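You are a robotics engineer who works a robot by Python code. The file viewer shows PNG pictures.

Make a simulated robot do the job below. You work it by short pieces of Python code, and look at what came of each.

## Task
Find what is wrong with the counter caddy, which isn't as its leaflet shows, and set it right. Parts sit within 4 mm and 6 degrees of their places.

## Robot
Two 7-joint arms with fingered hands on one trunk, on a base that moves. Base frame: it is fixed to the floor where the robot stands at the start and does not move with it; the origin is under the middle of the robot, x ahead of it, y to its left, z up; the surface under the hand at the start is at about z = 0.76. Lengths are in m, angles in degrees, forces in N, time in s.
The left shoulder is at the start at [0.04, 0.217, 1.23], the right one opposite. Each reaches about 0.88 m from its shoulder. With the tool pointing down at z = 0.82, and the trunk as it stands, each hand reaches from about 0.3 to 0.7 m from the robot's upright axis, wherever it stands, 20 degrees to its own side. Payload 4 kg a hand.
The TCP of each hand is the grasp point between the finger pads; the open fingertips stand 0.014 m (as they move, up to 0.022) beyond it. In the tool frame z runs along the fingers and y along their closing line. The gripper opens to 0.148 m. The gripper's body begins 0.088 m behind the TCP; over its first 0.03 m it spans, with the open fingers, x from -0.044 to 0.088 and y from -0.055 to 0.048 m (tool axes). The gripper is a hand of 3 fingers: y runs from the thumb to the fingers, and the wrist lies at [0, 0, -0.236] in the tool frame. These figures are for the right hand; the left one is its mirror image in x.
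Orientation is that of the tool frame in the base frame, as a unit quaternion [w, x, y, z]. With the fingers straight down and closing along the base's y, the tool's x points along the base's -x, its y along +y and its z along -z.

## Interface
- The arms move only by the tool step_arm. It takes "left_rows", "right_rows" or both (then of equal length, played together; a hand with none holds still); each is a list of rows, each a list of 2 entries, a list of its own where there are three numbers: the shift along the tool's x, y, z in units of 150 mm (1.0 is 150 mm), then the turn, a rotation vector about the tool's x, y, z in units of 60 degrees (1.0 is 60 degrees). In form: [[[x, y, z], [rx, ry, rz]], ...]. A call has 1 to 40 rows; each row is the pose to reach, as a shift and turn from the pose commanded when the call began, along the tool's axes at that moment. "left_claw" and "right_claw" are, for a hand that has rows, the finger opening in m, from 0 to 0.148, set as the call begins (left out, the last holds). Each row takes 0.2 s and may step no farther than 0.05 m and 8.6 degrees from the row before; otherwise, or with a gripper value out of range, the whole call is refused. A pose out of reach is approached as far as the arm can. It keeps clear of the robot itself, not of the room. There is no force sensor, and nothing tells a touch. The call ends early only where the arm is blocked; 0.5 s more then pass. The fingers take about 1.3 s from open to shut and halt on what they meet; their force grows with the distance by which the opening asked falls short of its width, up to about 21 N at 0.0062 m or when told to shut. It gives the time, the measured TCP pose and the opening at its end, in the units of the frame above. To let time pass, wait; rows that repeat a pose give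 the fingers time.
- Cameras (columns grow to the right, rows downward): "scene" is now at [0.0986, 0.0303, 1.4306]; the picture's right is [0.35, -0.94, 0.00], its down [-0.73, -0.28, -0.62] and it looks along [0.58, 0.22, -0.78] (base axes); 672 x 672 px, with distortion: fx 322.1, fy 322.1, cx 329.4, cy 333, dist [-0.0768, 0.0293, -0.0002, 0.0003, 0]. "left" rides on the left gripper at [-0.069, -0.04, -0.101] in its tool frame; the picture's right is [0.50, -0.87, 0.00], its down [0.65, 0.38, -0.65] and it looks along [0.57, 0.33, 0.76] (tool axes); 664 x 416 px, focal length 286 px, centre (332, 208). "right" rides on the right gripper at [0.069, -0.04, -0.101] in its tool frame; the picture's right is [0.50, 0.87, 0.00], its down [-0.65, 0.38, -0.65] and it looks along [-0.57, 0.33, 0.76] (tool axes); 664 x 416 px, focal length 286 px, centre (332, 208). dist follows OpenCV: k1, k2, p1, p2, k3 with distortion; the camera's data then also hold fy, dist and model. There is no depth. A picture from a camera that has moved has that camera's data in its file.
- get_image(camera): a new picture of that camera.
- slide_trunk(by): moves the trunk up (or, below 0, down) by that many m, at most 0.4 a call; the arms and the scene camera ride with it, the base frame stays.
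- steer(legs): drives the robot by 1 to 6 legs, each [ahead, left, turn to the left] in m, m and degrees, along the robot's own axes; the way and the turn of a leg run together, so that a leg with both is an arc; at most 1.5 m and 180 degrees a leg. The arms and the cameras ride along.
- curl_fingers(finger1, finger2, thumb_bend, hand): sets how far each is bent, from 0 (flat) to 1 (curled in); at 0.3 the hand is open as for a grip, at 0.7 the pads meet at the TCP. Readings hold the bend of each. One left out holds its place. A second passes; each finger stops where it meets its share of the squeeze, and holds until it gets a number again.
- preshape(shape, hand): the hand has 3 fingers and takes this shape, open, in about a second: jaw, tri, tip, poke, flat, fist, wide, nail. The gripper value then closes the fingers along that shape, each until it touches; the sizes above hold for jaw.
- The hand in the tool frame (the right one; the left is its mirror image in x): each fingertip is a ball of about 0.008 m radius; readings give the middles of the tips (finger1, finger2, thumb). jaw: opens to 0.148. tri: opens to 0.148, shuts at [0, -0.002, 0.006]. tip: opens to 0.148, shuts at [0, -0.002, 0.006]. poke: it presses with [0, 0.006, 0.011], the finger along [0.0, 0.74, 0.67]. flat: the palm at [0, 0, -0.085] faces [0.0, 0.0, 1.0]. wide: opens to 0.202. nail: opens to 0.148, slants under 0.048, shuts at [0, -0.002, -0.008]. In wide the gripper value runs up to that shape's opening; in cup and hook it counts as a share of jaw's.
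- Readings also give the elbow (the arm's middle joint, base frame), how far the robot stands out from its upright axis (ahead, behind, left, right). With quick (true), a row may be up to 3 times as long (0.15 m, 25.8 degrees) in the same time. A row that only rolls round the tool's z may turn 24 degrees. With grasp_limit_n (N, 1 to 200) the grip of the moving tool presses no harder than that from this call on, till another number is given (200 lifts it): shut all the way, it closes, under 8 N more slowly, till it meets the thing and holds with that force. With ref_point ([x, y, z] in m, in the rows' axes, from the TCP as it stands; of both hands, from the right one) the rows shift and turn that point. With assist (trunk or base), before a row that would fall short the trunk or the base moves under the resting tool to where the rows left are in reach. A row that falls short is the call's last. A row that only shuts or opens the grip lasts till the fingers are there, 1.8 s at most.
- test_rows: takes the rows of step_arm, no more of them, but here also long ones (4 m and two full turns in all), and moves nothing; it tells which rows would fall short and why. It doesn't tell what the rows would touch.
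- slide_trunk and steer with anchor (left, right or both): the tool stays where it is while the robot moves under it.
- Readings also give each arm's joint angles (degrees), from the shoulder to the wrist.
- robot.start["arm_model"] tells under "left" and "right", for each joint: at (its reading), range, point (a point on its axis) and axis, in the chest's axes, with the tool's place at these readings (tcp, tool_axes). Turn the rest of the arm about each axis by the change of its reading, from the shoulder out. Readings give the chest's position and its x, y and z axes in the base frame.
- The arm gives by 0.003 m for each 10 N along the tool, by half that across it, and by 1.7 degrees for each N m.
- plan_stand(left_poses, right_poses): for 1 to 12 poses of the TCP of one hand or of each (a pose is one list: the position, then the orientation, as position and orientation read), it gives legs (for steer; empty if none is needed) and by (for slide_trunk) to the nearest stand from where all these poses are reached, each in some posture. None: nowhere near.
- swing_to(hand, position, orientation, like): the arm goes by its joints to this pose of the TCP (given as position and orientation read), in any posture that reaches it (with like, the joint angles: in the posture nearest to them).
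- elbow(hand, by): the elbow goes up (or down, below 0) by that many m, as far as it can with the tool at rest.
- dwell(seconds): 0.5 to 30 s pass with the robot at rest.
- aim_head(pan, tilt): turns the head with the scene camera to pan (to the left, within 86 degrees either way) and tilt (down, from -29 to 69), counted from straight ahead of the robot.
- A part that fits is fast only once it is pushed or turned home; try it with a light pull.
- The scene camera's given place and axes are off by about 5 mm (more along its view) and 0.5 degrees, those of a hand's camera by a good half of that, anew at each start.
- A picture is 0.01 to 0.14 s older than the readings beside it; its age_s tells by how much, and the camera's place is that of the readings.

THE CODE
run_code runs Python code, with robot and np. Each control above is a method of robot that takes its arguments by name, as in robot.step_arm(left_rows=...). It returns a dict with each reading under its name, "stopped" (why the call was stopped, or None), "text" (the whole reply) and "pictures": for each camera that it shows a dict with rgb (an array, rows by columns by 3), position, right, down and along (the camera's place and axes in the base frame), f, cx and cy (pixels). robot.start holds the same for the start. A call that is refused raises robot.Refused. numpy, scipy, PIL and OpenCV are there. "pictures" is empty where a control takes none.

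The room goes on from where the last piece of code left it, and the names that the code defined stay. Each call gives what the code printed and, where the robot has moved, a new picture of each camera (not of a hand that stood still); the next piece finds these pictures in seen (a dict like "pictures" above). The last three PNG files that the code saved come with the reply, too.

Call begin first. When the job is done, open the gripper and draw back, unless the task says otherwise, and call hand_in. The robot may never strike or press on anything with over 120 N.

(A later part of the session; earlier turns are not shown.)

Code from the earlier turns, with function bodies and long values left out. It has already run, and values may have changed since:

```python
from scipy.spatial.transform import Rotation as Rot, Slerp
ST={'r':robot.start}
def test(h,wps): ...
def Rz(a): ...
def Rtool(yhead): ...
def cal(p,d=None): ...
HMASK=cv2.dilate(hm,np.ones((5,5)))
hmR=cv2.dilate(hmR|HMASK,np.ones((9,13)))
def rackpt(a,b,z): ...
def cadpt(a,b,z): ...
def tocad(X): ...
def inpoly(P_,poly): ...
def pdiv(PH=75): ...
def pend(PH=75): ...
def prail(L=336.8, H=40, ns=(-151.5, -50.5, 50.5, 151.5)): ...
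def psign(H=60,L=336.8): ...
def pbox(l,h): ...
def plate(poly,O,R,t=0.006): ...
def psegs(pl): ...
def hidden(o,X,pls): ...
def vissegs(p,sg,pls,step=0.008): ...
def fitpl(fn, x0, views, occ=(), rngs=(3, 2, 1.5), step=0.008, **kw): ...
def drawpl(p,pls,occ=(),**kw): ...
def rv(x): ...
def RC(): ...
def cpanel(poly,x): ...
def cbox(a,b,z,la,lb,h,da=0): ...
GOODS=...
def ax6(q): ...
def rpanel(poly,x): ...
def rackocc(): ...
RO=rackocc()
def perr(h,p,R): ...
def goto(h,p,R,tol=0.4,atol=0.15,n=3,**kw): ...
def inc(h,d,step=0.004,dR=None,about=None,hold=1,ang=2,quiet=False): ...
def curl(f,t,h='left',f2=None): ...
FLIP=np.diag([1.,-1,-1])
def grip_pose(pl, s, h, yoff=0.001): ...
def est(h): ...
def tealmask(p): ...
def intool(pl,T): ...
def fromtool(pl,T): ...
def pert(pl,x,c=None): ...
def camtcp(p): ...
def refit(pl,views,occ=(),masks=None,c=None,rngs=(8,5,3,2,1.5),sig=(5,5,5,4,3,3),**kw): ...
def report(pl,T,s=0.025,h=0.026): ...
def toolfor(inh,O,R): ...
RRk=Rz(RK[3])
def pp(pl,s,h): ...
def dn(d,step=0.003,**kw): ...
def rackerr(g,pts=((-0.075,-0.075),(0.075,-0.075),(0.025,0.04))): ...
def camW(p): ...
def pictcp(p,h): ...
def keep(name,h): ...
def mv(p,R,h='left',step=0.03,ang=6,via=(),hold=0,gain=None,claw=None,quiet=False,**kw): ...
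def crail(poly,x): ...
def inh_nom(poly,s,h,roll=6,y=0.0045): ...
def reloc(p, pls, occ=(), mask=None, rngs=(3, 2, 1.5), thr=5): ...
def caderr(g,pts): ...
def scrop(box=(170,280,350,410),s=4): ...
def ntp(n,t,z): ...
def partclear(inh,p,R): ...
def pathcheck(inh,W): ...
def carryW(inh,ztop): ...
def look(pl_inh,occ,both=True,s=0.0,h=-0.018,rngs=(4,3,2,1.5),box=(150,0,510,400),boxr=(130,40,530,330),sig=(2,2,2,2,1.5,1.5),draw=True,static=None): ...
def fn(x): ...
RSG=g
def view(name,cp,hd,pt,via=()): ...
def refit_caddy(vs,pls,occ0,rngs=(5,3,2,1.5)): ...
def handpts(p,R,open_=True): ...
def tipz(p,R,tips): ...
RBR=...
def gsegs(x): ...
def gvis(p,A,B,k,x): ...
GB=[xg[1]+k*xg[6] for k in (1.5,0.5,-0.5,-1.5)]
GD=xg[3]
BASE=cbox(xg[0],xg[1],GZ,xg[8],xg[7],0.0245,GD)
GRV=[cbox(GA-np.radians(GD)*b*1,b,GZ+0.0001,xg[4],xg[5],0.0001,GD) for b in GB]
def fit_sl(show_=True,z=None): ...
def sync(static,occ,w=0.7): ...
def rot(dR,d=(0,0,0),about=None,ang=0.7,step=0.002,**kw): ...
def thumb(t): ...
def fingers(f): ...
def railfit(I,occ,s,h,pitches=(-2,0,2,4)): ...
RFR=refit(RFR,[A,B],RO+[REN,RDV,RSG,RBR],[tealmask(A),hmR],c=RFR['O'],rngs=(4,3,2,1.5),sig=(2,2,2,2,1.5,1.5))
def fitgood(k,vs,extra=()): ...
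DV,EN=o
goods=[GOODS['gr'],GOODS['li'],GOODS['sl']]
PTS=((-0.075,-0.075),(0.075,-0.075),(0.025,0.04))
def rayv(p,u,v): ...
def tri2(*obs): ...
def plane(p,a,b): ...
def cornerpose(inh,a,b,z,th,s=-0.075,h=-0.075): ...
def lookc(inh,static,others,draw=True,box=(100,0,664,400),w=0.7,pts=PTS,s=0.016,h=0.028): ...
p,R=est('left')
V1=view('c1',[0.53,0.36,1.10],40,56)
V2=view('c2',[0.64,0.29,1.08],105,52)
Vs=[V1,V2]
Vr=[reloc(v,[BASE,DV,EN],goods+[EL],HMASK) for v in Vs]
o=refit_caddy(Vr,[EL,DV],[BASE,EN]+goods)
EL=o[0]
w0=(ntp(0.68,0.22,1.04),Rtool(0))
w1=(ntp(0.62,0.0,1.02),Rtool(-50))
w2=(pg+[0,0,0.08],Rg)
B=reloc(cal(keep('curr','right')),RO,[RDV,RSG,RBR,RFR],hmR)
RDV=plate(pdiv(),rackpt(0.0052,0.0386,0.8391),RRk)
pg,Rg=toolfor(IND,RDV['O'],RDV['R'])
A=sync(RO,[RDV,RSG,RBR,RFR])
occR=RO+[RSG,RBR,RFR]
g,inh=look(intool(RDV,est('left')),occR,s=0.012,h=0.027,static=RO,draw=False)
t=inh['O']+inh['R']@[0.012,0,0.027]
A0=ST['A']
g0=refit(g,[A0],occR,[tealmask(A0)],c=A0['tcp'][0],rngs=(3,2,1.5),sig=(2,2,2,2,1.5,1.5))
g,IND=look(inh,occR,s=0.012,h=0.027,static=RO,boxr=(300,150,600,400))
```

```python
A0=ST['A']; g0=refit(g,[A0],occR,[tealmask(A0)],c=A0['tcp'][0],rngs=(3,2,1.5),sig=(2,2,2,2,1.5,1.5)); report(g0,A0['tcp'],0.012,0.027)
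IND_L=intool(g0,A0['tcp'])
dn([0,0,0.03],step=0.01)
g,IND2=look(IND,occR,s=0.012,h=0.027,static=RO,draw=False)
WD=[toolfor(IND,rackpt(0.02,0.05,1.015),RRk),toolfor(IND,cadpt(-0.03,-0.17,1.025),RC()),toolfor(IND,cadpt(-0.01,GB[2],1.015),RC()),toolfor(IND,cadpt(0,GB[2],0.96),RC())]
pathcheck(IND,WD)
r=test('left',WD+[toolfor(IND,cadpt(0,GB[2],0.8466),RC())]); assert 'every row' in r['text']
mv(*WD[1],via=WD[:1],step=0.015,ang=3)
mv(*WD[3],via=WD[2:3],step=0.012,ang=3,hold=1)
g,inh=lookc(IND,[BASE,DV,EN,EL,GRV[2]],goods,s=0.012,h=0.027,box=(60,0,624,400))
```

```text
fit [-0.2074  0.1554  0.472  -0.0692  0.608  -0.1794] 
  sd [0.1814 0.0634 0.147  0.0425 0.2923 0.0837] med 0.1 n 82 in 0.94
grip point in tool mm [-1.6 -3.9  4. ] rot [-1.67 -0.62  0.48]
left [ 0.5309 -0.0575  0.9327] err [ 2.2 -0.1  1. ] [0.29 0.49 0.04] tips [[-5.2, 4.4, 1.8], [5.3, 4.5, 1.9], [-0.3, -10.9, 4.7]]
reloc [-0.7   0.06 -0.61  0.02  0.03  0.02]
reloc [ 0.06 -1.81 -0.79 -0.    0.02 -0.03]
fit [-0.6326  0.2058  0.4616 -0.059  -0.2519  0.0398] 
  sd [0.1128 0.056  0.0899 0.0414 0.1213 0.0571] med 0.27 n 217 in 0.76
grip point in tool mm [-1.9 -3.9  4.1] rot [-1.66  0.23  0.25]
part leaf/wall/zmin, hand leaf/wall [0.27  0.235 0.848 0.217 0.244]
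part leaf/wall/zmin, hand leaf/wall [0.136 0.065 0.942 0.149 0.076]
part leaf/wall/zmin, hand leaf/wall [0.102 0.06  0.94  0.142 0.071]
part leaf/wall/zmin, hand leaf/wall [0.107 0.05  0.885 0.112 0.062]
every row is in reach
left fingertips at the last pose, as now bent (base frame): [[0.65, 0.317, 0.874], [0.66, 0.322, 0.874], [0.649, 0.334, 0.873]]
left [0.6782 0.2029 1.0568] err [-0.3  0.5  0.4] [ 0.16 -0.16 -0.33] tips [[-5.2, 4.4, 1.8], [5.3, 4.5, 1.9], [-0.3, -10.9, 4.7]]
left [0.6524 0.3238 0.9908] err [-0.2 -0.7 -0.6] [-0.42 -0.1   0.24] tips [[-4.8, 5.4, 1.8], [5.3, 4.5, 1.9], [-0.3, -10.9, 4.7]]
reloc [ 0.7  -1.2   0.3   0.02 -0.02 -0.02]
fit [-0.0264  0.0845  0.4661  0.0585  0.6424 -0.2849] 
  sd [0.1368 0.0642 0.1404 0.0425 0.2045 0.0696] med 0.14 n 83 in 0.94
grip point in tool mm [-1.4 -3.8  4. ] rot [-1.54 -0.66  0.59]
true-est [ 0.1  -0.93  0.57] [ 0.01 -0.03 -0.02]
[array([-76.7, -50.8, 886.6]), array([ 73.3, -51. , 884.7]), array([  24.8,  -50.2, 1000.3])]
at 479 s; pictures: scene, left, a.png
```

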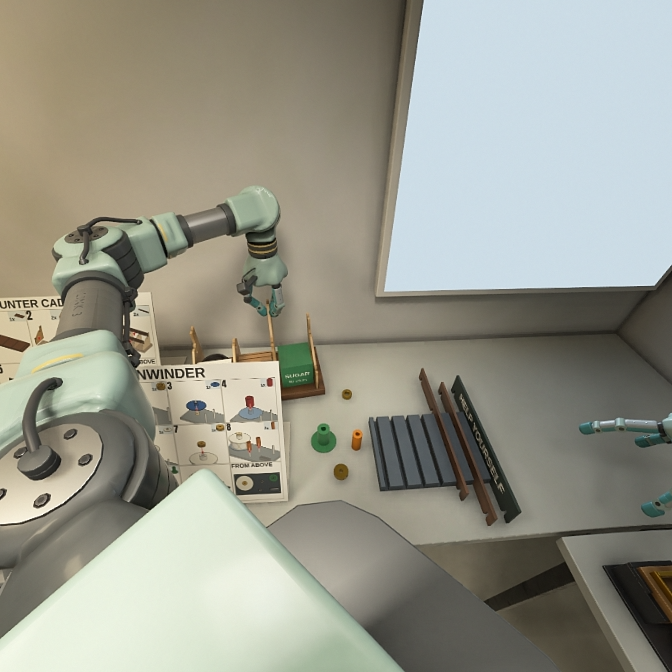

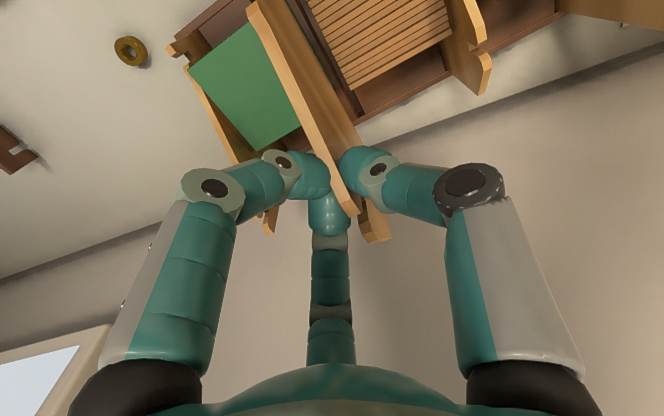

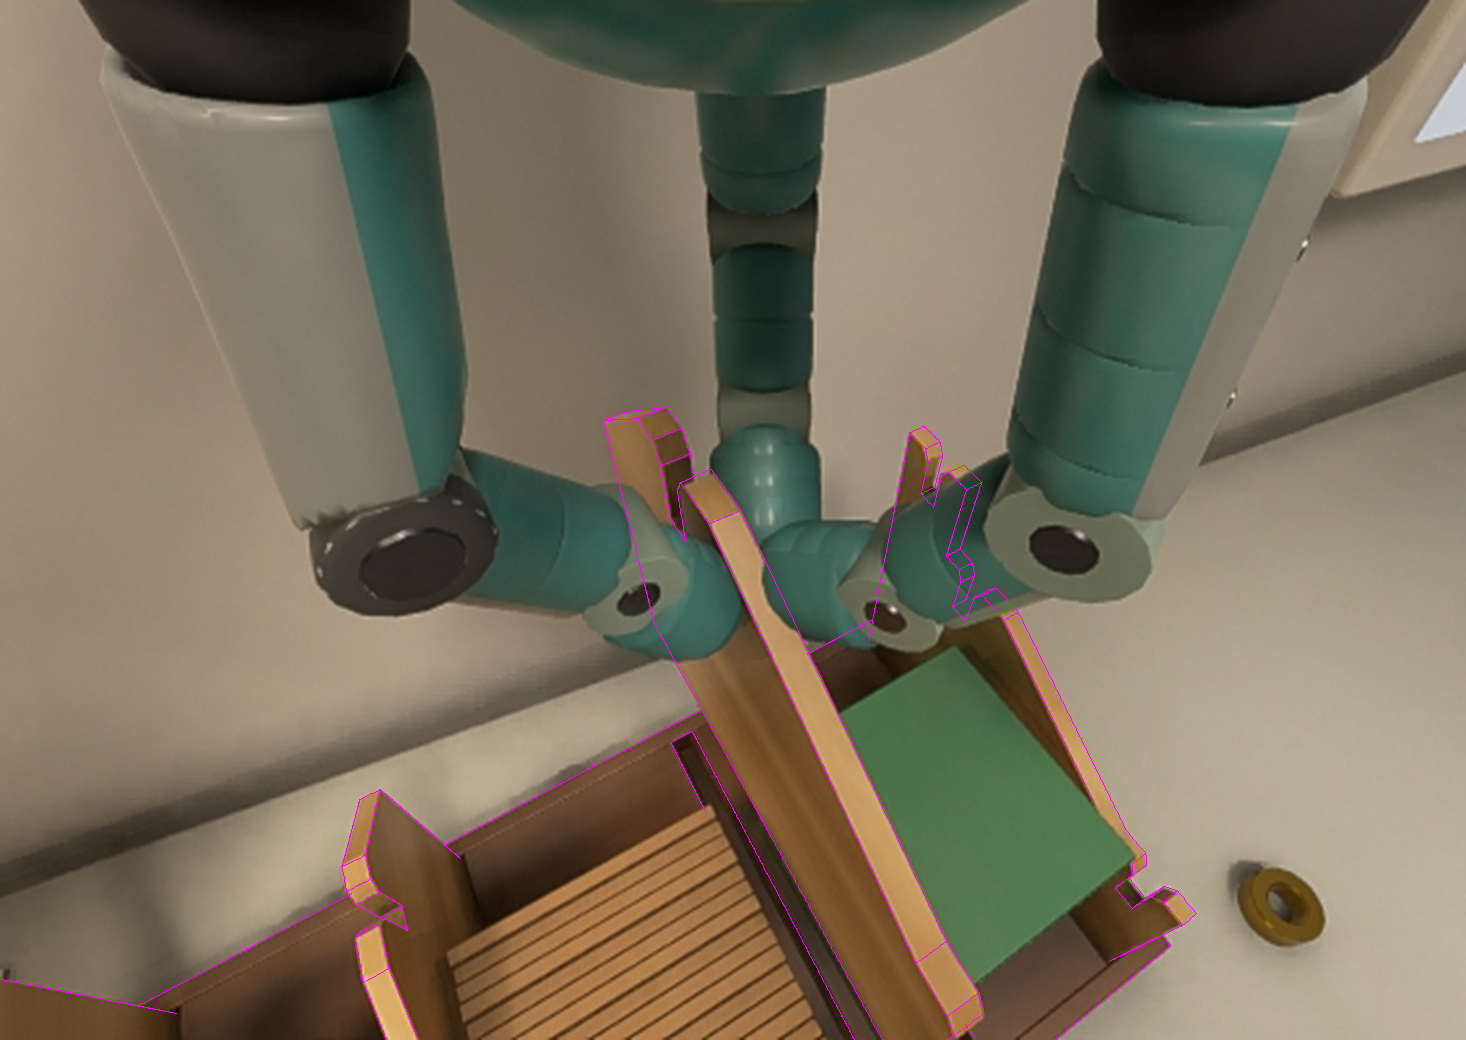

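```python
def avgpl(pls,ws,c):
    ws=np.array(ws,float); ws/=ws.sum()
    Rm=Rot.from_matrix(np.array([q['R'] for q in pls])).mean(ws).as_matrix()
    C=sum(w*(q['O']+q['R']@c) for q,w in zip(pls,ws))
    return plate(pls[0]['poly'],C-Rm@c,Rm)
INDa=avgpl([IND,IND2,inh],[1,1,1.3],np.array([0.012,0,0.027]))
print(np.degrees(Rot.from_matrix(INDa['R']@FLIP).as_rotvec()))
stD=[BASE,DV,EN,EL,GRV[2]]
mv(*cornerpose(INDa,-0.073,GB[2]+0.0001,0.86,-3),step=0.008,ang=1,hold=1)
g,inh=lookc(INDa,stD,goods,s=0.012,h=0.027,draw=False); caderr(fromtool(INDa,ST['A']['tcp']),PTS)
mv(*cornerpose(INDa,-0.073,GB[2]+0.0001,0.790,-3),step=0.006,ang=1,hold=1,gain=0.4)
g,inh=lookc(INDa,stD,goods,s=0.012,h=0.027,box=(60,0,624,400)); caderr(fromtool(INDa,ST['A']['tcp']),PTS)
```

```text
[-1.5971 -0.1922  0.3953]
left [0.6499 0.3222 0.97  ] err [ 0.4 -0.6 -0.5] [0.21 0.25 0.08] tips [[-4.8, 5.4, 1.8], [5.3, 4.5, 1.9], [-0.3, -10.9, 4.7]]
reloc [ 0.42 -0.54 -0.54  0.03 -0.    0.03]
fit [ 0.1387  0.0159  0.149   0.0176  0.4548 -0.1528] 
  sd [0.1353 0.0625 0.1385 0.0426 0.2034 0.069 ] med 0.13 n 82 in 0.94
grip point in tool mm [-1.4 -3.9  4. ] rot [-1.58 -0.64  0.55]
true-est [ 0.41 -0.83  0.44] [0.09 0.02 0.05]
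[array([-73.5, -49.3, 861.2]), array([ 76.4, -49.7, 867.5]), array([ 21.6, -50.2, 980.3])]
[array([-72.8, -49.5, 860.4]), array([ 77. , -49.6, 867.9]), array([ 21.3, -50.2, 980.2])]
left [0.6488 0.3229 0.9014] err [-0.7  0.1  0.8] [-0.15 -0.19  0.02] tips [[-4.8, 5.4, 1.8], [5.3, 4.5, 1.9], [-0.3, -10.9, 4.7]]
reloc [-0.5  -0.14 -0.57  0.04 -0.03  0.07]
fit [ 0.1445 -0.0068  0.1554  0.1382  0.447  -0.0973] 
  sd [0.1328 0.0633 0.1299 0.1133 0.1992 0.0773] med 0.14 n 61 in 0.92
grip point in tool mm [-1.4 -3.8  4. ] rot [-1.46 -0.64  0.5 ]
true-est [ 0.03 -0.17  0.59] [-0.06 -0.08  0.07]
[array([-73.6, -48.9, 791.5]), array([ 76.2, -49.2, 798.6]), array([ 20.9, -49. , 911.1])]
[array([-72.9, -49.3, 790.7]), array([ 76.9, -49.4, 798.9]), array([ 20.6, -49. , 911. ])]
at 484 s; pictures: scene, left, a.png
```

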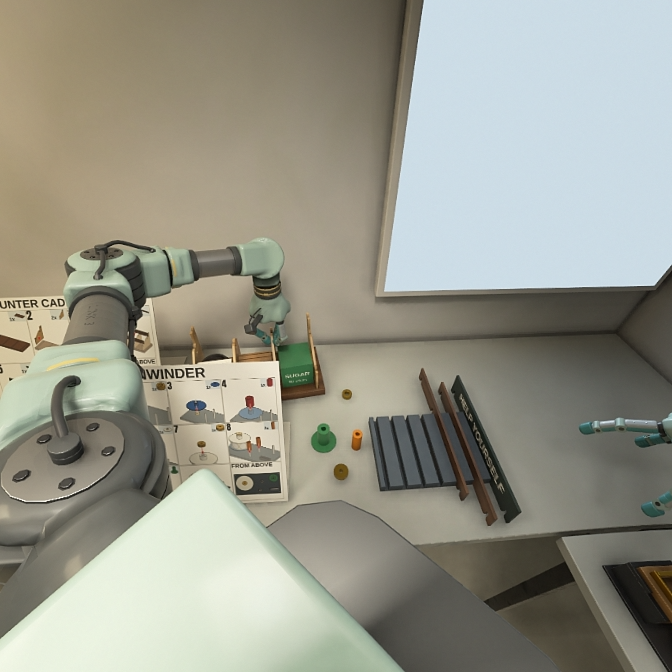

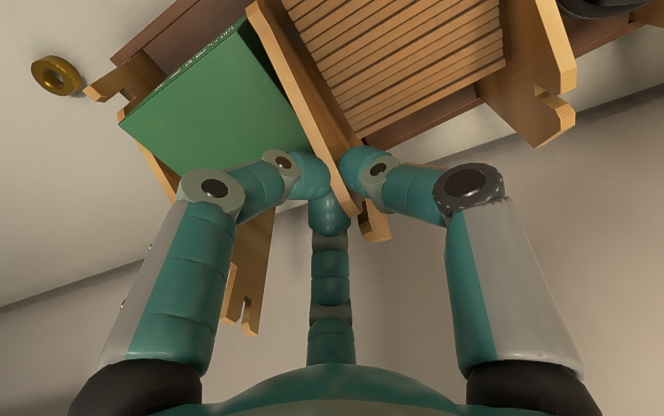

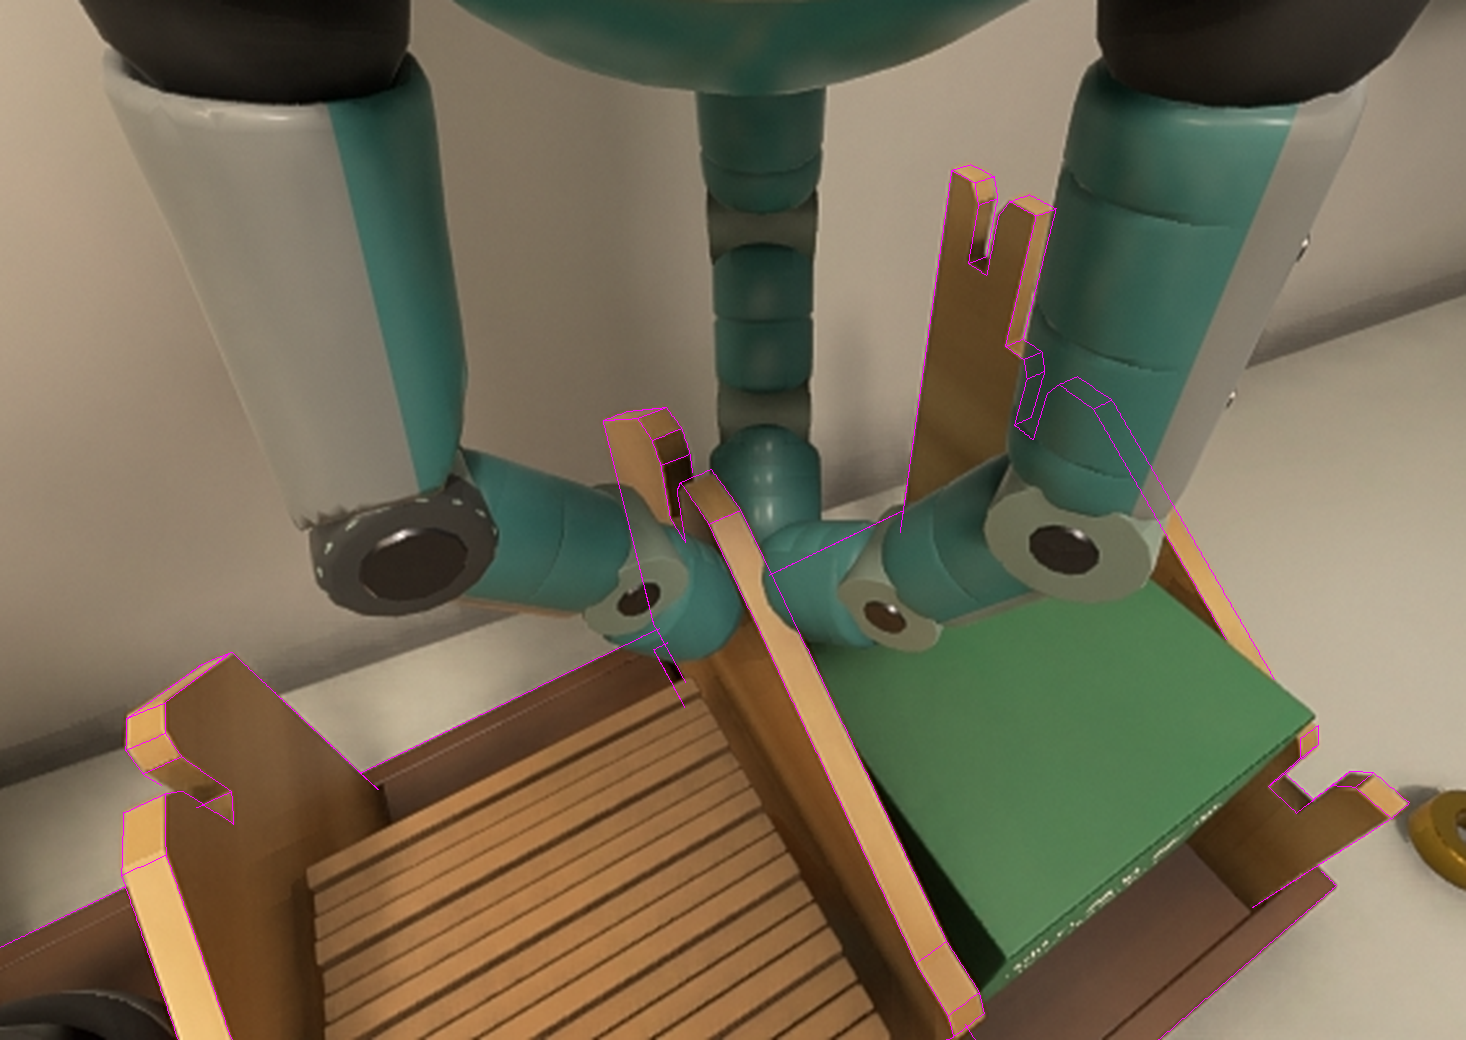

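```python
def chk(w=0.4,draw=False):
    g,inh=lookc(INDa,stD,goods,s=0.012,h=0.027,draw=draw,w=w,box=(60,0,624,400)); caderr(fromtool(INDa,ST['A']['tcp']),PTS); return g,inh
mv(*cornerpose(INDa,-0.0728,GB[2]+0.0002,0.7795,-3),step=0.003,ang=1,hold=1,gain=0.1)
g,inh=chk()
assert abs(np.degrees(Rot.from_matrix(inh['R']@FLIP).as_rotvec())[1]+0.64)<0.8
mv(*cornerpose(INDa,-0.0759,GB[2]+0.0002,0.7793,-3),step=0.001,ang=1,hold=1,gain=0)
g,inh=chk()
mv(*cornerpose(INDa,-0.0757,GB[2]+0.0002,0.7790,-0.3),step=0.001,ang=0.4,hold=1,gain=0)
g,inh=chk(draw=True)
```

```text
left [0.6497 0.3234 0.8888] err [ 0.1  0.4 -1.2] [ 0.12 -0.02 -0.33] tips [[-4.8, 5.4, 1.8], [5.3, 4.5, 1.9], [-0.3, -10.9, 4.7]]
reloc [-0.04 -0.28  0.1   0.04 -0.04  0.01]
fit [ 0.1464 -0.0176  0.1829  0.1668  0.569   0.2185] 
  sd [0.1641 0.066  0.137  0.3082 0.2553 0.1306] med 0.13 n 58 in 0.9
grip point in tool mm [-1.4 -3.8  4. ] rot [-1.43 -0.76  0.18]
true-est [ 0.81 -0.15 -0.83] [ 0.09 -0.11 -0.26]
[array([-72.7, -48.2, 779.4]), array([ 77.2, -48.8, 786.1]), array([ 22.1, -49.1, 898.7])]
[array([-71.7, -48.2, 778.4]), array([ 78.1, -49.3, 786.5]), array([ 21.9, -49.1, 898.7])]
left [0.647  0.323  0.8883] err [ 0.1  1.3 -1.5] [ 0.03 -0.09 -0.24] tips [[-4.8, 5.4, 1.8], [5.3, 4.5, 1.9], [-0.3, -10.9, 4.7]]
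reloc [ 0.36 -0.61  0.53  0.03 -0.04  0.01]
fit [ 0.173  -0.0055  0.1997  0.0235  0.3129  0.1739] 
  sd [0.1354 0.0656 0.1325 0.3029 0.2002 0.1287] med 0.12 n 59 in 0.93
grip point in tool mm [-1.4 -3.8  4. ] rot [-1.57 -0.51  0.23]
true-est [ 1.02  0.48 -0.82] [ 0.   -0.15 -0.23]
[array([-75. , -48.1, 778.9]), array([ 74.8, -48.6, 786.4]), array([ 19.2, -48.4, 898.7])]
[array([-74.6, -47.9, 778.3]), array([ 75.2, -48.8, 786.5]), array([ 19. , -48.5, 898.6])]
left [0.651  0.3245 0.8841] err [-0.6  0.6 -1.4] [ 0.    0.07 -0.01] tips [[-4.8, 5.4, 1.8], [5.3, 4.5, 1.9], [-0.3, -10.9, 4.7]]
reloc [-0.17 -0.82 -0.45  0.01 -0.02  0.  ]
fit [ 0.1584 -0.0445  0.1863  0.1105  0.3099 -0.0665] 
  sd [0.136  0.0646 0.1316 0.3014 0.2016 0.1283] med 0.11 n 59 in 0.9
grip point in tool mm [-1.4 -3.8  4. ] rot [-1.49 -0.5   0.47]
true-est [-0.01  0.18 -0.17] [ 0.04  0.05 -0.  ]
[array([-76.2, -48.2, 779.6]), array([ 73.8, -48.7, 779.4]), array([ 23.9, -48.8, 894.5])]
[array([-75.8, -48.5, 778.9]), array([ 74.2, -48.8, 779.6]), array([ 23.7, -48.7, 894.3])]
at 489 s; pictures: scene, left, a.png
```

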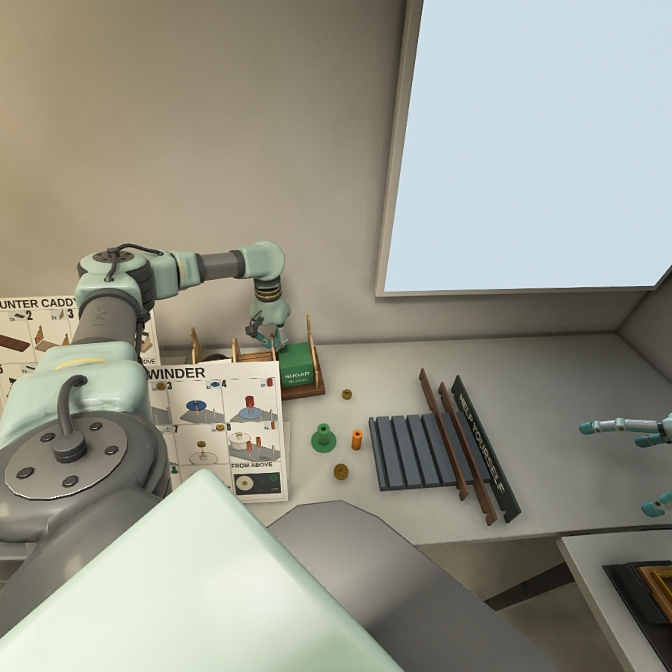

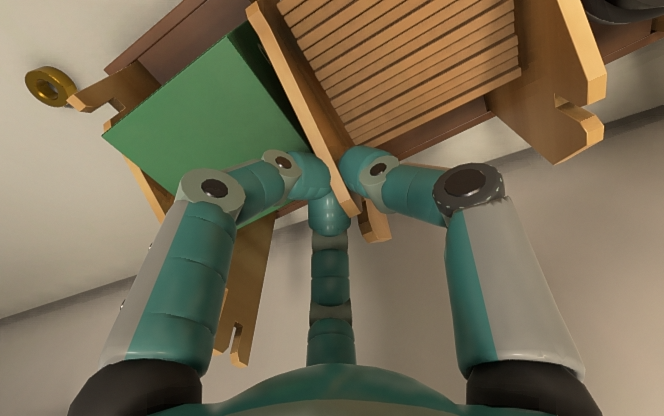

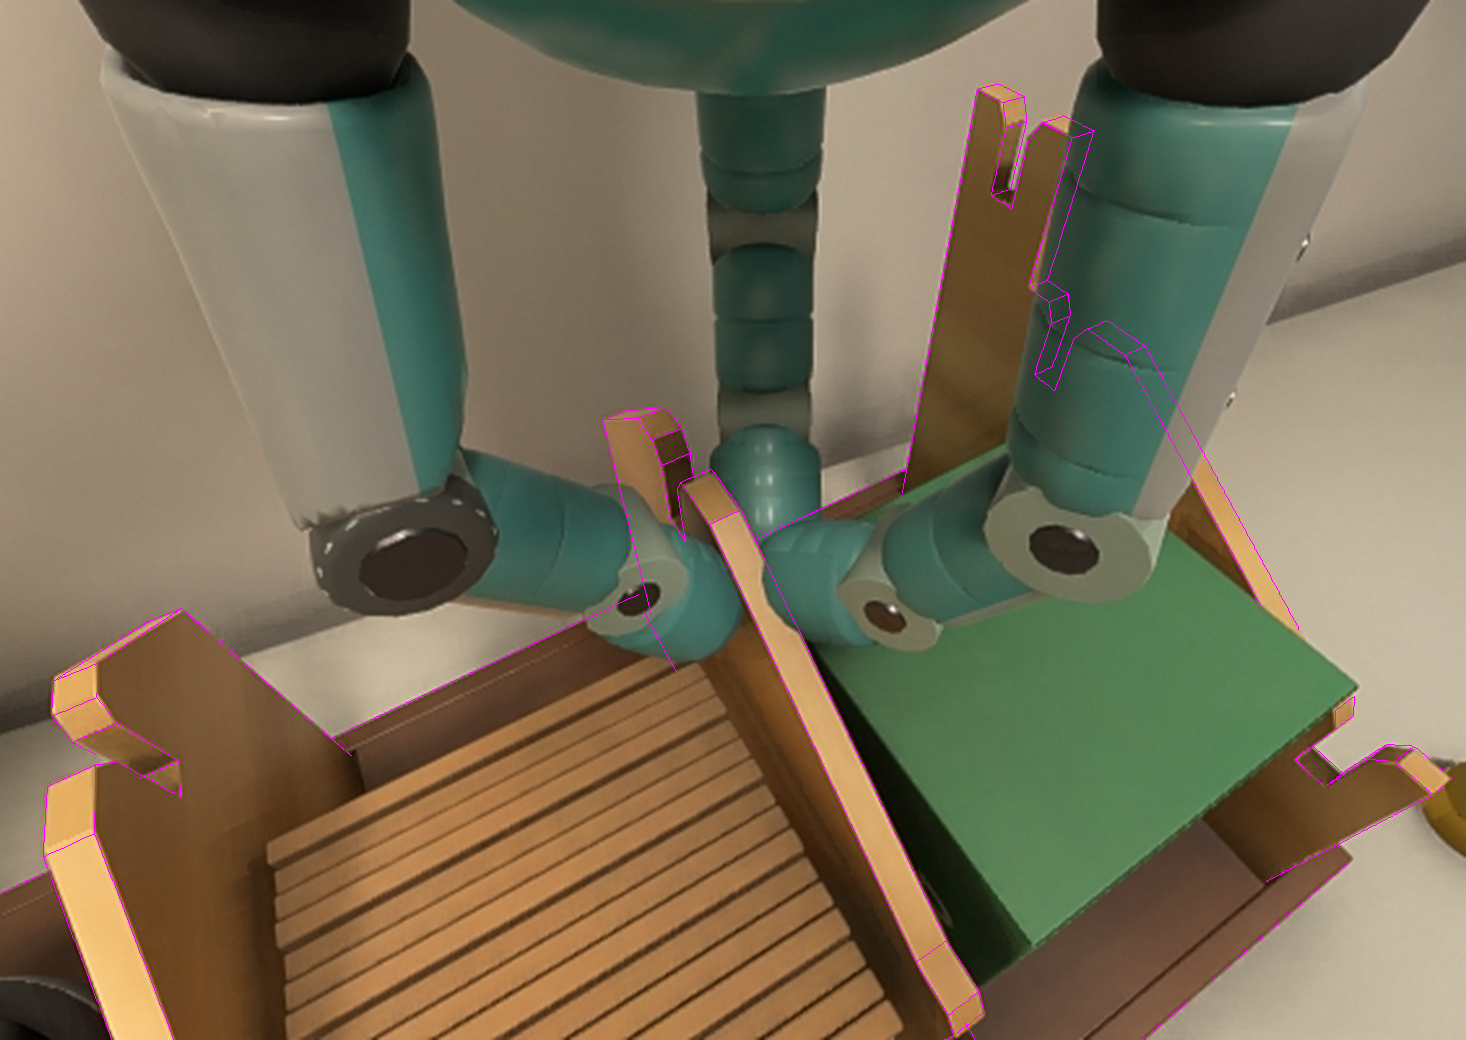

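```python
mv(*cornerpose(INDa,-0.0748,GB[2]+0.0000,0.7745,0.0),step=0.0012,ang=0.4,hold=1,gain=0)
g,inh=chk()
mv(*cornerpose(INDa,-0.0747,GB[2]+0.0000,0.7712,0.0),step=0.001,ang=0.4,hold=1,gain=0)
g,inh=chk(w=0)
assert tocad(g['O'])[2]<0.8482
p,R=est('left')
mv(p+[0,0,0.0008],R,claw=0.031,hold=3,gain=0)
dn([0,0,0.012],step=0.003,gain=0.2)
dn([0,0,0.06],step=0.01)
DR=cpanel(pdiv(),[0,GB[2],0.8466,0,0,GD])
g,_=lookc(intool(DR,est('left')),[BASE,DV,EN,EL],goods,w=0.5,s=0.012,h=0.027,box=(60,0,624,400))
```

```text
left [0.6523 0.3258 0.8795] err [-0.8  1.4 -1.1] [ 0.02  0.33 -0.13] tips [[-4.8, 5.4, 1.8], [5.3, 4.5, 1.9], [-0.3, -10.9, 4.7]]
reloc [-0.02 -1.48  0.04 -0.01 -0.03  0.01]
fit [ 0.1776 -0.0339  0.154   0.115   0.1518  0.0452] 
  sd [0.1384 0.0653 0.1319 0.3009 0.2058 0.1287] med 0.11 n 59 in 0.9
grip point in tool mm [-1.4 -3.8  4. ] rot [-1.48 -0.34  0.35]
true-est [-0.66  0.35 -0.51] [ 0.14  0.27 -0.12]
[array([-76. , -48. , 774.8]), array([ 73.9, -48.5, 773.7]), array([ 24.8, -48.9, 889.1])]
[array([-75.9, -48.1, 774.4]), array([ 74.1, -48.7, 773.7]), array([ 24.6, -48.8, 888.9])]
left [0.6514 0.3243 0.8769] err [-1.7 -0.1 -0.4] [ 0.    0.04 -0.1 ] tips [[-4.8, 5.4, 1.8], [5.3, 4.5, 1.9], [-0.3, -10.9, 4.7]]
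reloc [ 0.9   0.2   0.98  0.04 -0.07  0.02]
fit [ 0.256  -0.0386  0.2122  0.252   0.8952 -0.0052] 
  sd [0.1365 0.0649 0.1317 0.305  0.206  0.1289] med 0.1 n 59 in 0.9
grip point in tool mm [-1.3 -3.8  3.9] rot [-1.34 -1.09  0.41]
true-est [-0.48  0.19  0.09] [ 0.02 -0.05 -0.09]
[array([-76.5, -48.1, 772.8]), array([ 73.5, -48.6, 770.6]), array([ 25.2, -49. , 886.4])]
[array([-75.1, -48.6, 771.2]), array([ 74.9, -49.1, 771.3]), array([ 24.8, -48.9, 886.3])]
left [0.6525 0.3256 0.8772] err [-0.6  1.1 -0.9] [-0.02  0.01 -0.19] tips [[-19.9, 11.9, 6.1], [20.1, 12.4, 5.5], [0.0, -24.0, 6.1]]
left [0.6519 0.3247 0.8905] err [-1.2  0.2  0.4] [ 0.02 -0.01 -0.06] tips [[-19.9, 11.9, 6.1], [20.1, 12.4, 5.5], [0.0, -24.0, 6.1]]
left [0.6528 0.325  0.9505] err [-0.   0.5  0.4] [ 0.07  0.   -0.02] tips [[-19.9, 11.9, 6.1], [20.1, 12.4, 5.5], [0.0, -24.0, 6.1]]
reloc [ 0.11 -1.44 -0.22  0.   -0.02 -0.01]
fit [-0.3179  1.0422  1.1791  0.1091  0.9549 -0.0003] 
  sd [1.1522 0.3901 1.2742 0.2476 0.854  0.1095] med 0.09 n 67 in 0.93
grip point in tool mm [-3.6 -2.6 75.7] rot [-1.55 -1.18  0.38]
true-est [ 0.22 -0.81  0.27] [-0.   -0.02 -0.02]
[array([-78. , -48.2, 774.5]), array([ 72. , -48.5, 772.1]), array([ 23.9, -48.6, 887.9])]
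at 497 s; pictures: scene, left, a.png
```

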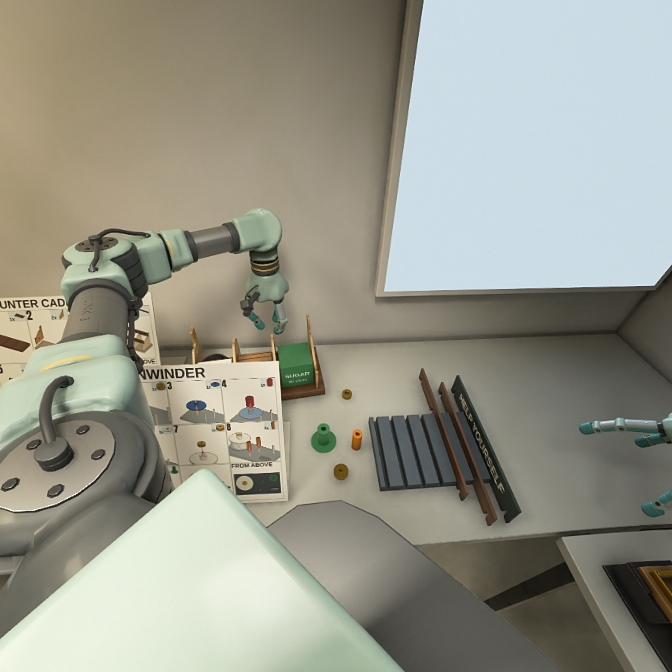

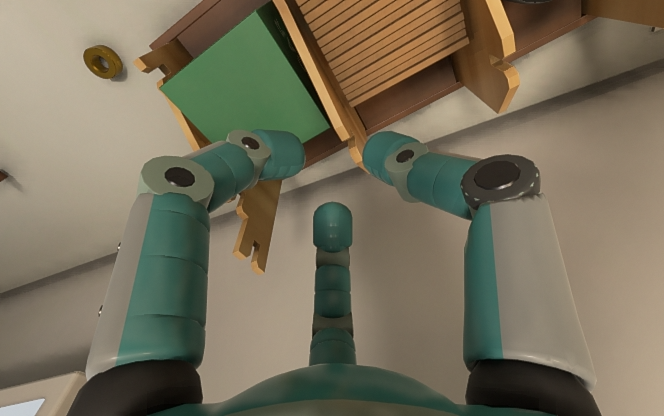

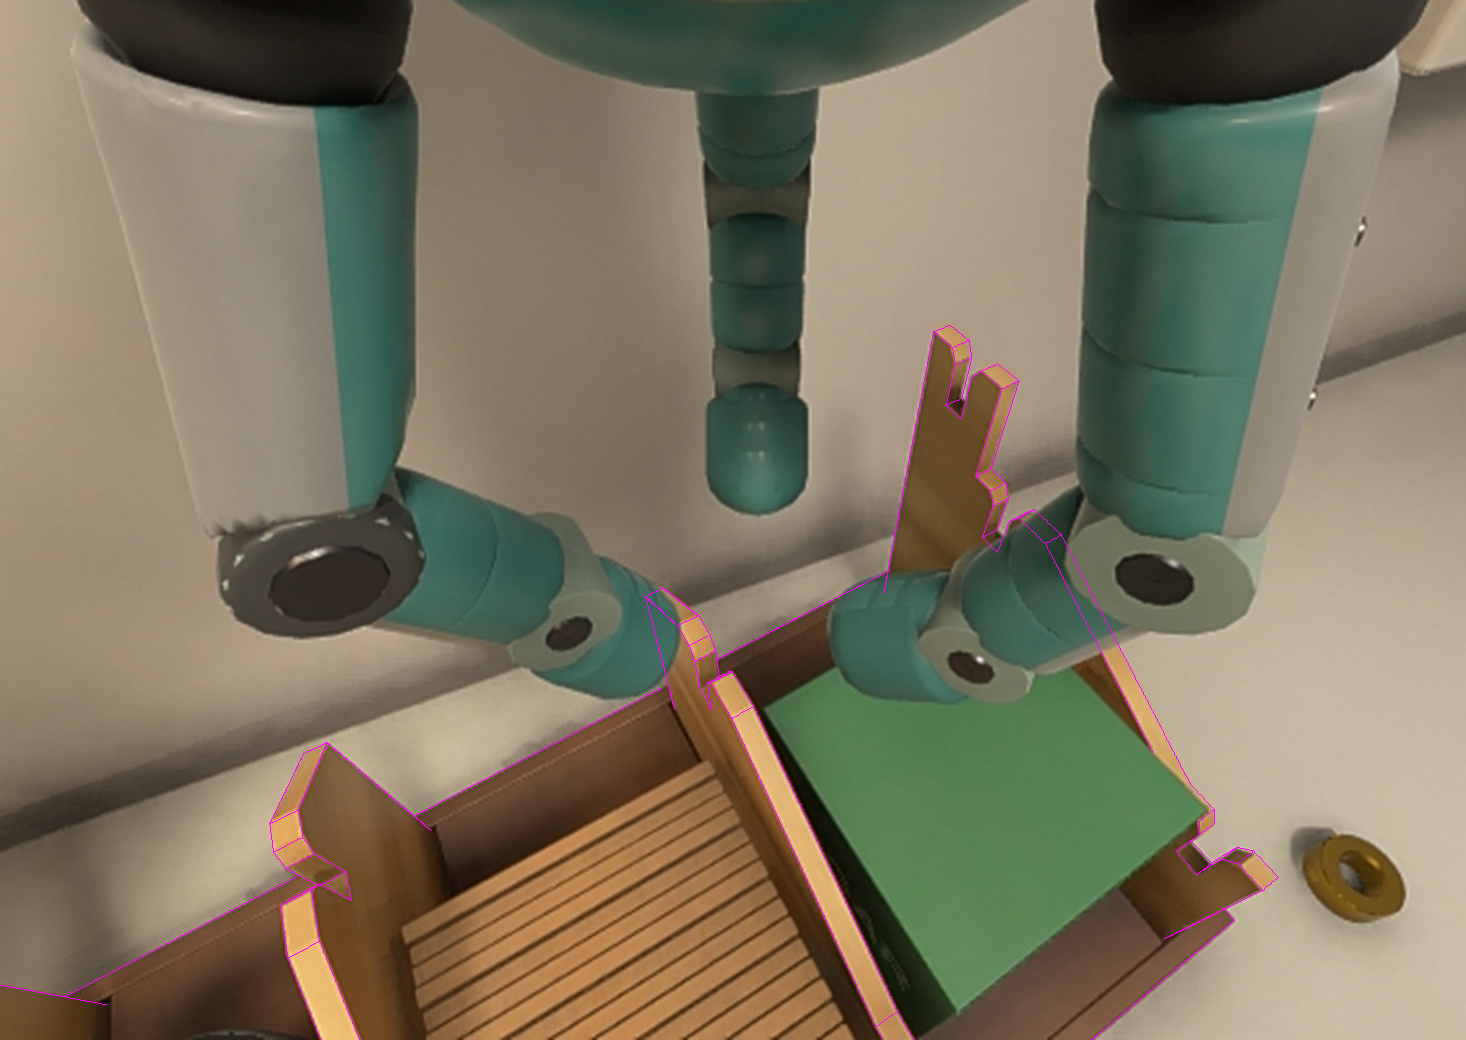

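```python
p,R=est('left')
mv(p+RC()@[-0.02,0,0.07],R,step=0.02)
mv(*est('left'),claw=0.148,hold=2,quiet=True)
V1=view('c1',[0.53,0.30,1.11],30,56)
V2=view('c2',[0.68,0.17,1.08],105,55)
Vs=[V1,V2]
Vr=[reloc(v,[BASE,DV,EN,EL],goods+[DR],HMASK) for v in Vs]
o=refit_caddy(Vr,[EL,DV,DR,EN],[BASE]+goods)
gs=fitgood('sl',Vr,[EL,DR]); gg=fitgood('gr',Vr,[EL,DR])
for i,v in enumerate(Vr):
    drawpl(v,[BASE]+o,[BASE]+o+goods,box=(80,0,584,330),s=2.6,name='abc'[i]+'.png')
```

```text
left [0.6341 0.3168 1.0202] err [-1.   1.  -0.4] [-0.16 -0.05  0.04] tips [[-19.9, 11.9, 6.1], [20.1, 12.4, 5.5], [0.0, -24.0, 6.1]]
reloc [-0.4  -0.14 -0.89  0.    0.04 -0.08]
reloc [-0.88 -0.88  0.08 -0.06 -0.   -0.02]
O [ -0.3 151.1 846.6] up [-0.28 -0.34] dir 0.03
O [  0.3  51.  846.3] up [-0.09  0.03] dir -0.14
O [ -0.6 -48.9 846.3] up [0.   0.02] dir -0.04
O [  -0.1 -149.4  846.8] up [0.22 0.07] dir -0.18
sl [-14.3   2.4 846.4] was [-14.4   2.4 846.5] yaw -0.68 -0.83
gr [ -15.  -100.7  860.2] was [ -15.1 -100.8  860.2] yaw 1.11 0.98
at 505 s; pictures: scene, left, a.png, b.png
```

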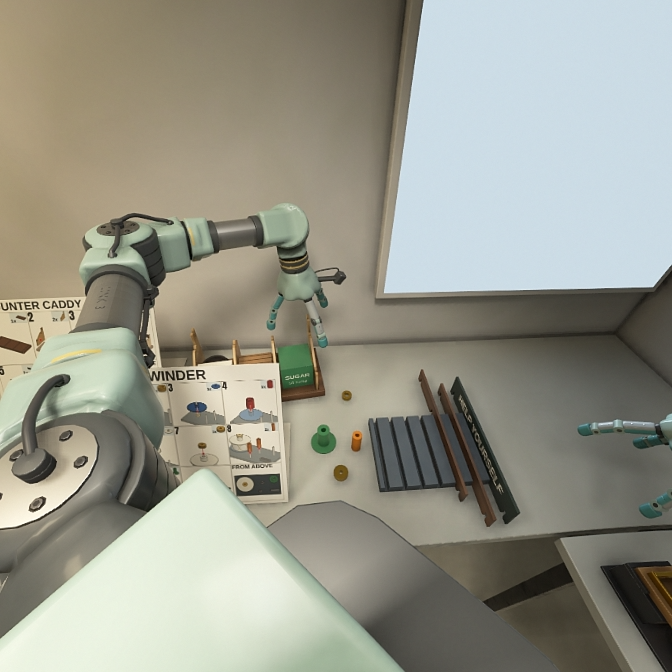

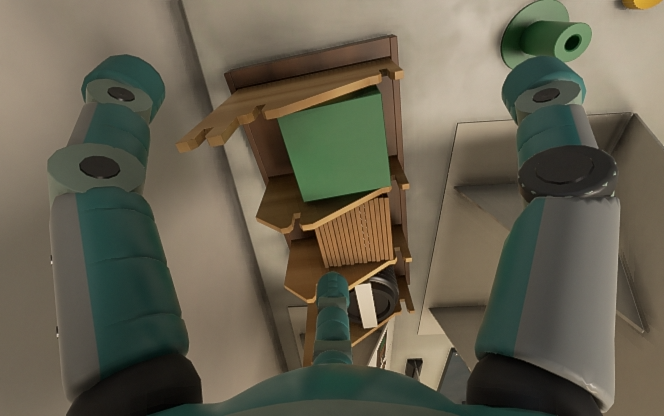

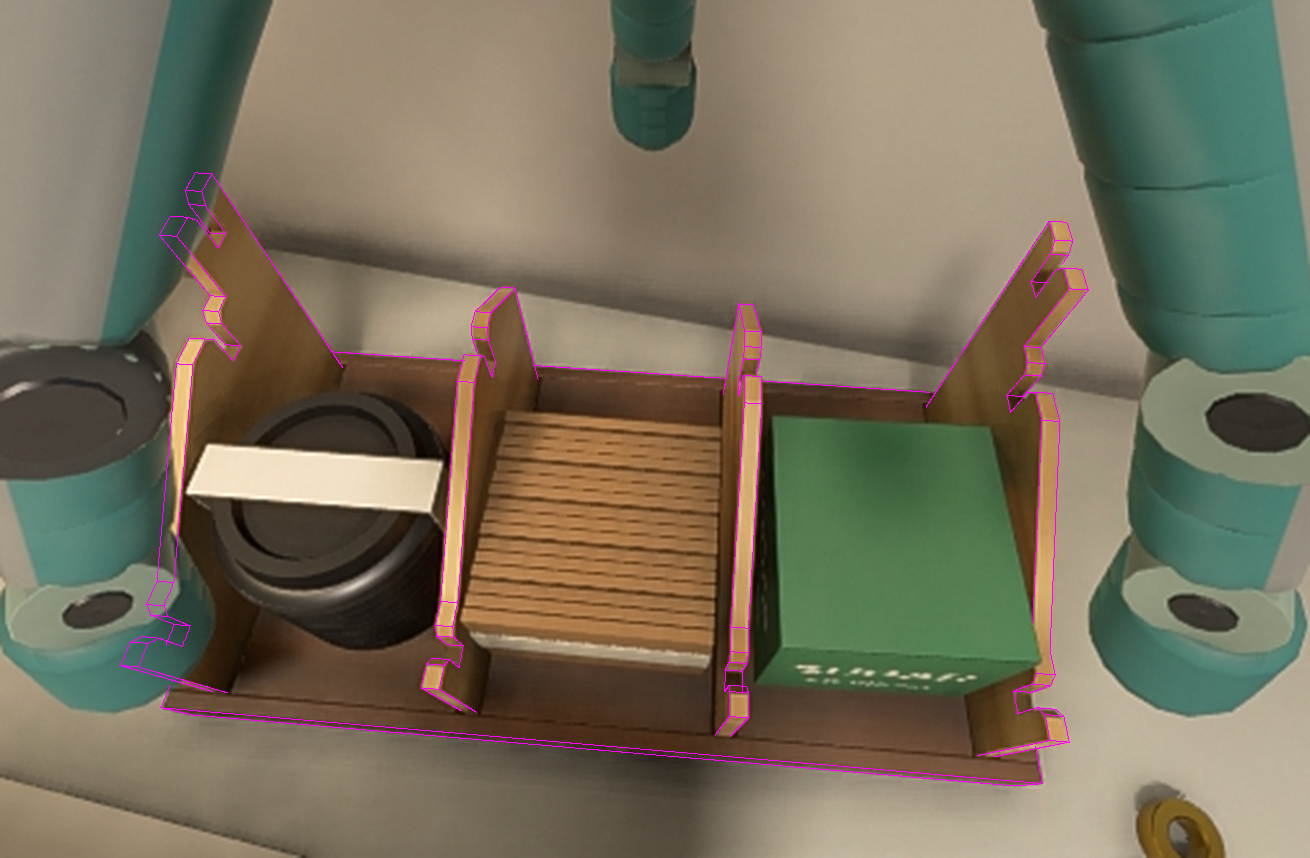

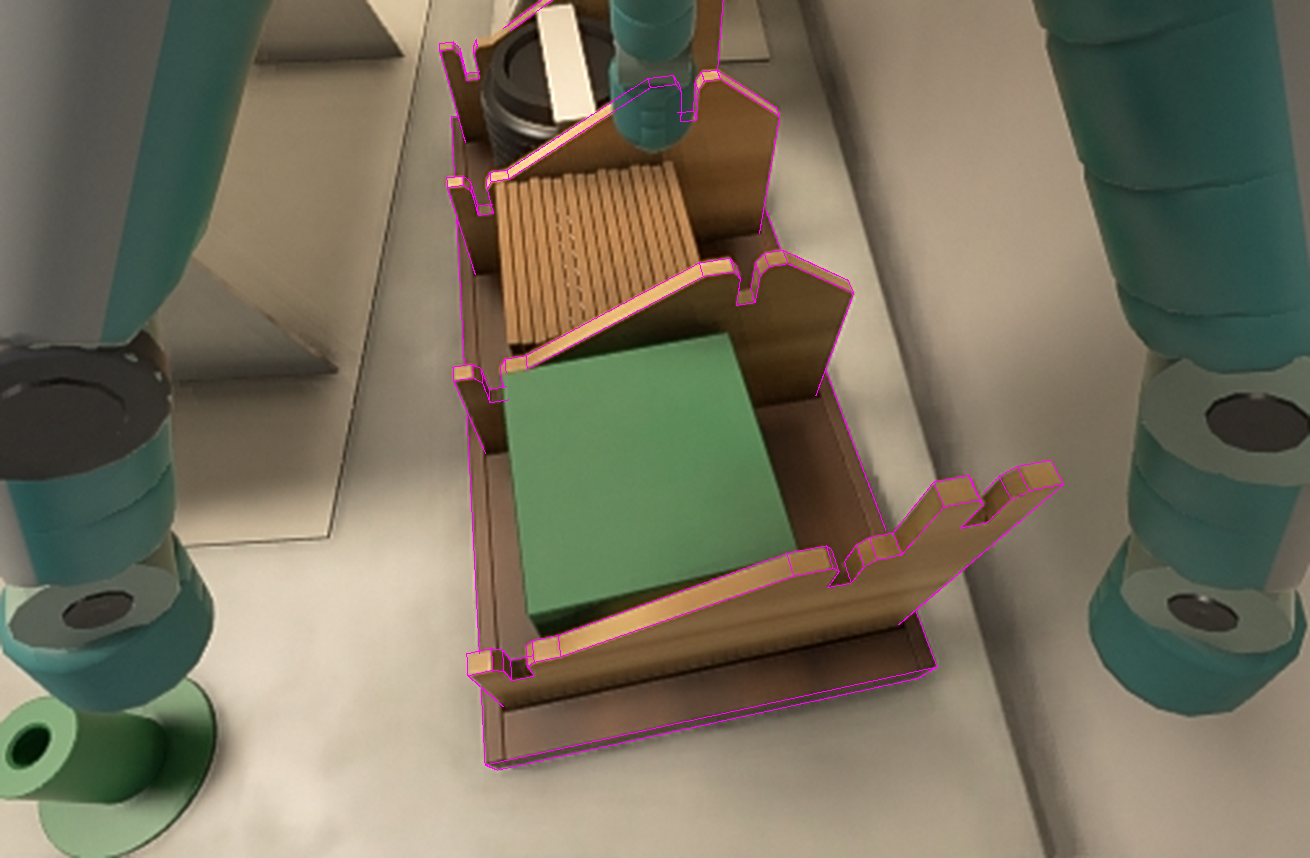

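```python
EL,DV,DR,EN=o; GOODS['sl']=gs; GOODS['gr']=gg; goods=[GOODS['gr'],GOODS['li'],GOODS['sl']]
print(np.round(prail()*1000,1).tolist())
RFR=plate(prail(),rackpt(0.0499,-0.0384,0.8040),RRk@Rz(0.3))
INF=inh_nom(prail(),0.0,-0.011,11,0.0037)
pg,Rg=toolfor(INF,RFR['O'],RFR['R'])
w0=(ntp(0.68,0.15,1.03),Rtool(0)); w1=(ntp(0.62,-0.05,1.0),Rtool(-50)); w2=(pg+[0,0,0.08],Rg)
pathcheck(None,[w0,w1,w2])
mv(*w1,via=[w0],step=0.03,ang=6)
curl(0.5,0.55); curl(0.56,0.665)
for t in (0.69,0.71,0.73): curl(0.56,t)
```

```text
[[-168.4, -40.0], [-157.5, -40.0], [-155.0, -35.5], [-155.0, -20.0], [-148.0, -20.0], [-148.0, -35.5], [-145.5, -40.0], [-56.5, -40.0], [-54.0, -35.5], [-54.0, -20.0], [-47.0, -20.0], [-47.0, -35.5], [-44.5, -40.0], [44.5, -40.0], [47.0, -35.5], [47.0, -20.0], [54.0, -20.0], [54.0, -35.5], [56.5, -40.0], [145.5, -40.0], [148.0, -35.5], [148.0, -20.0], [155.0, -20.0], [155.0, -35.5], [157.5, -40.0], [168.4, -40.0], [168.4, 0.0], [-168.4, 0.0]]
part leaf/wall/zmin, hand leaf/wall [9.    9.    9.    0.101 0.088]
part leaf/wall/zmin, hand leaf/wall [9.    9.    9.    0.076 0.119]
part leaf/wall/zmin, hand leaf/wall [9.    9.    9.    0.112 0.16 ]
left [0.6025 0.1506 1.0011] err [-0.8 -0.8  1.1] [ 0.11 -0.02 -0.16] tips [[-70.9, 40.6, 6.5], [71.1, 41.3, 6.3], [0.6, -82.2, 6.2]]
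curl [0.46, 0.45, 0.55] [[-44.4, 25.8, 8.7], [45.5, 26.8, 8.5], [0.0, -48.0, 10.8]] 0.0716 [0.6019 0.15   1.0013]
curl [0.56, 0.56, 0.66] [[-30.3, 17.1, 6.4], [29.9, 16.9, 6.1], [-0.1, -15.7, 5.9]] 0.0293 [0.6019 0.1499 1.0013]
curl [0.56, 0.56, 0.69] [[-30.3, 17.1, 6.4], [29.9, 16.9, 6.1], [0.0, -11.0, 6.6]] 0.0255 [0.6019 0.1499 1.0013]
curl [0.56, 0.56, 0.71] [[-30.3, 17.1, 6.4], [29.9, 16.9, 6.1], [0.4, -5.5, 4.7]] 0.0226 [0.6019 0.1499 1.0013]
curl [0.56, 0.56, 0.74] [[-30.3, 17.1, 6.4], [29.9, 16.9, 6.1], [0.4, -2.7, 3.3]] 0.0207 [0.6019 0.1499 1.0013]
at 515 s; pictures: scene, left
```

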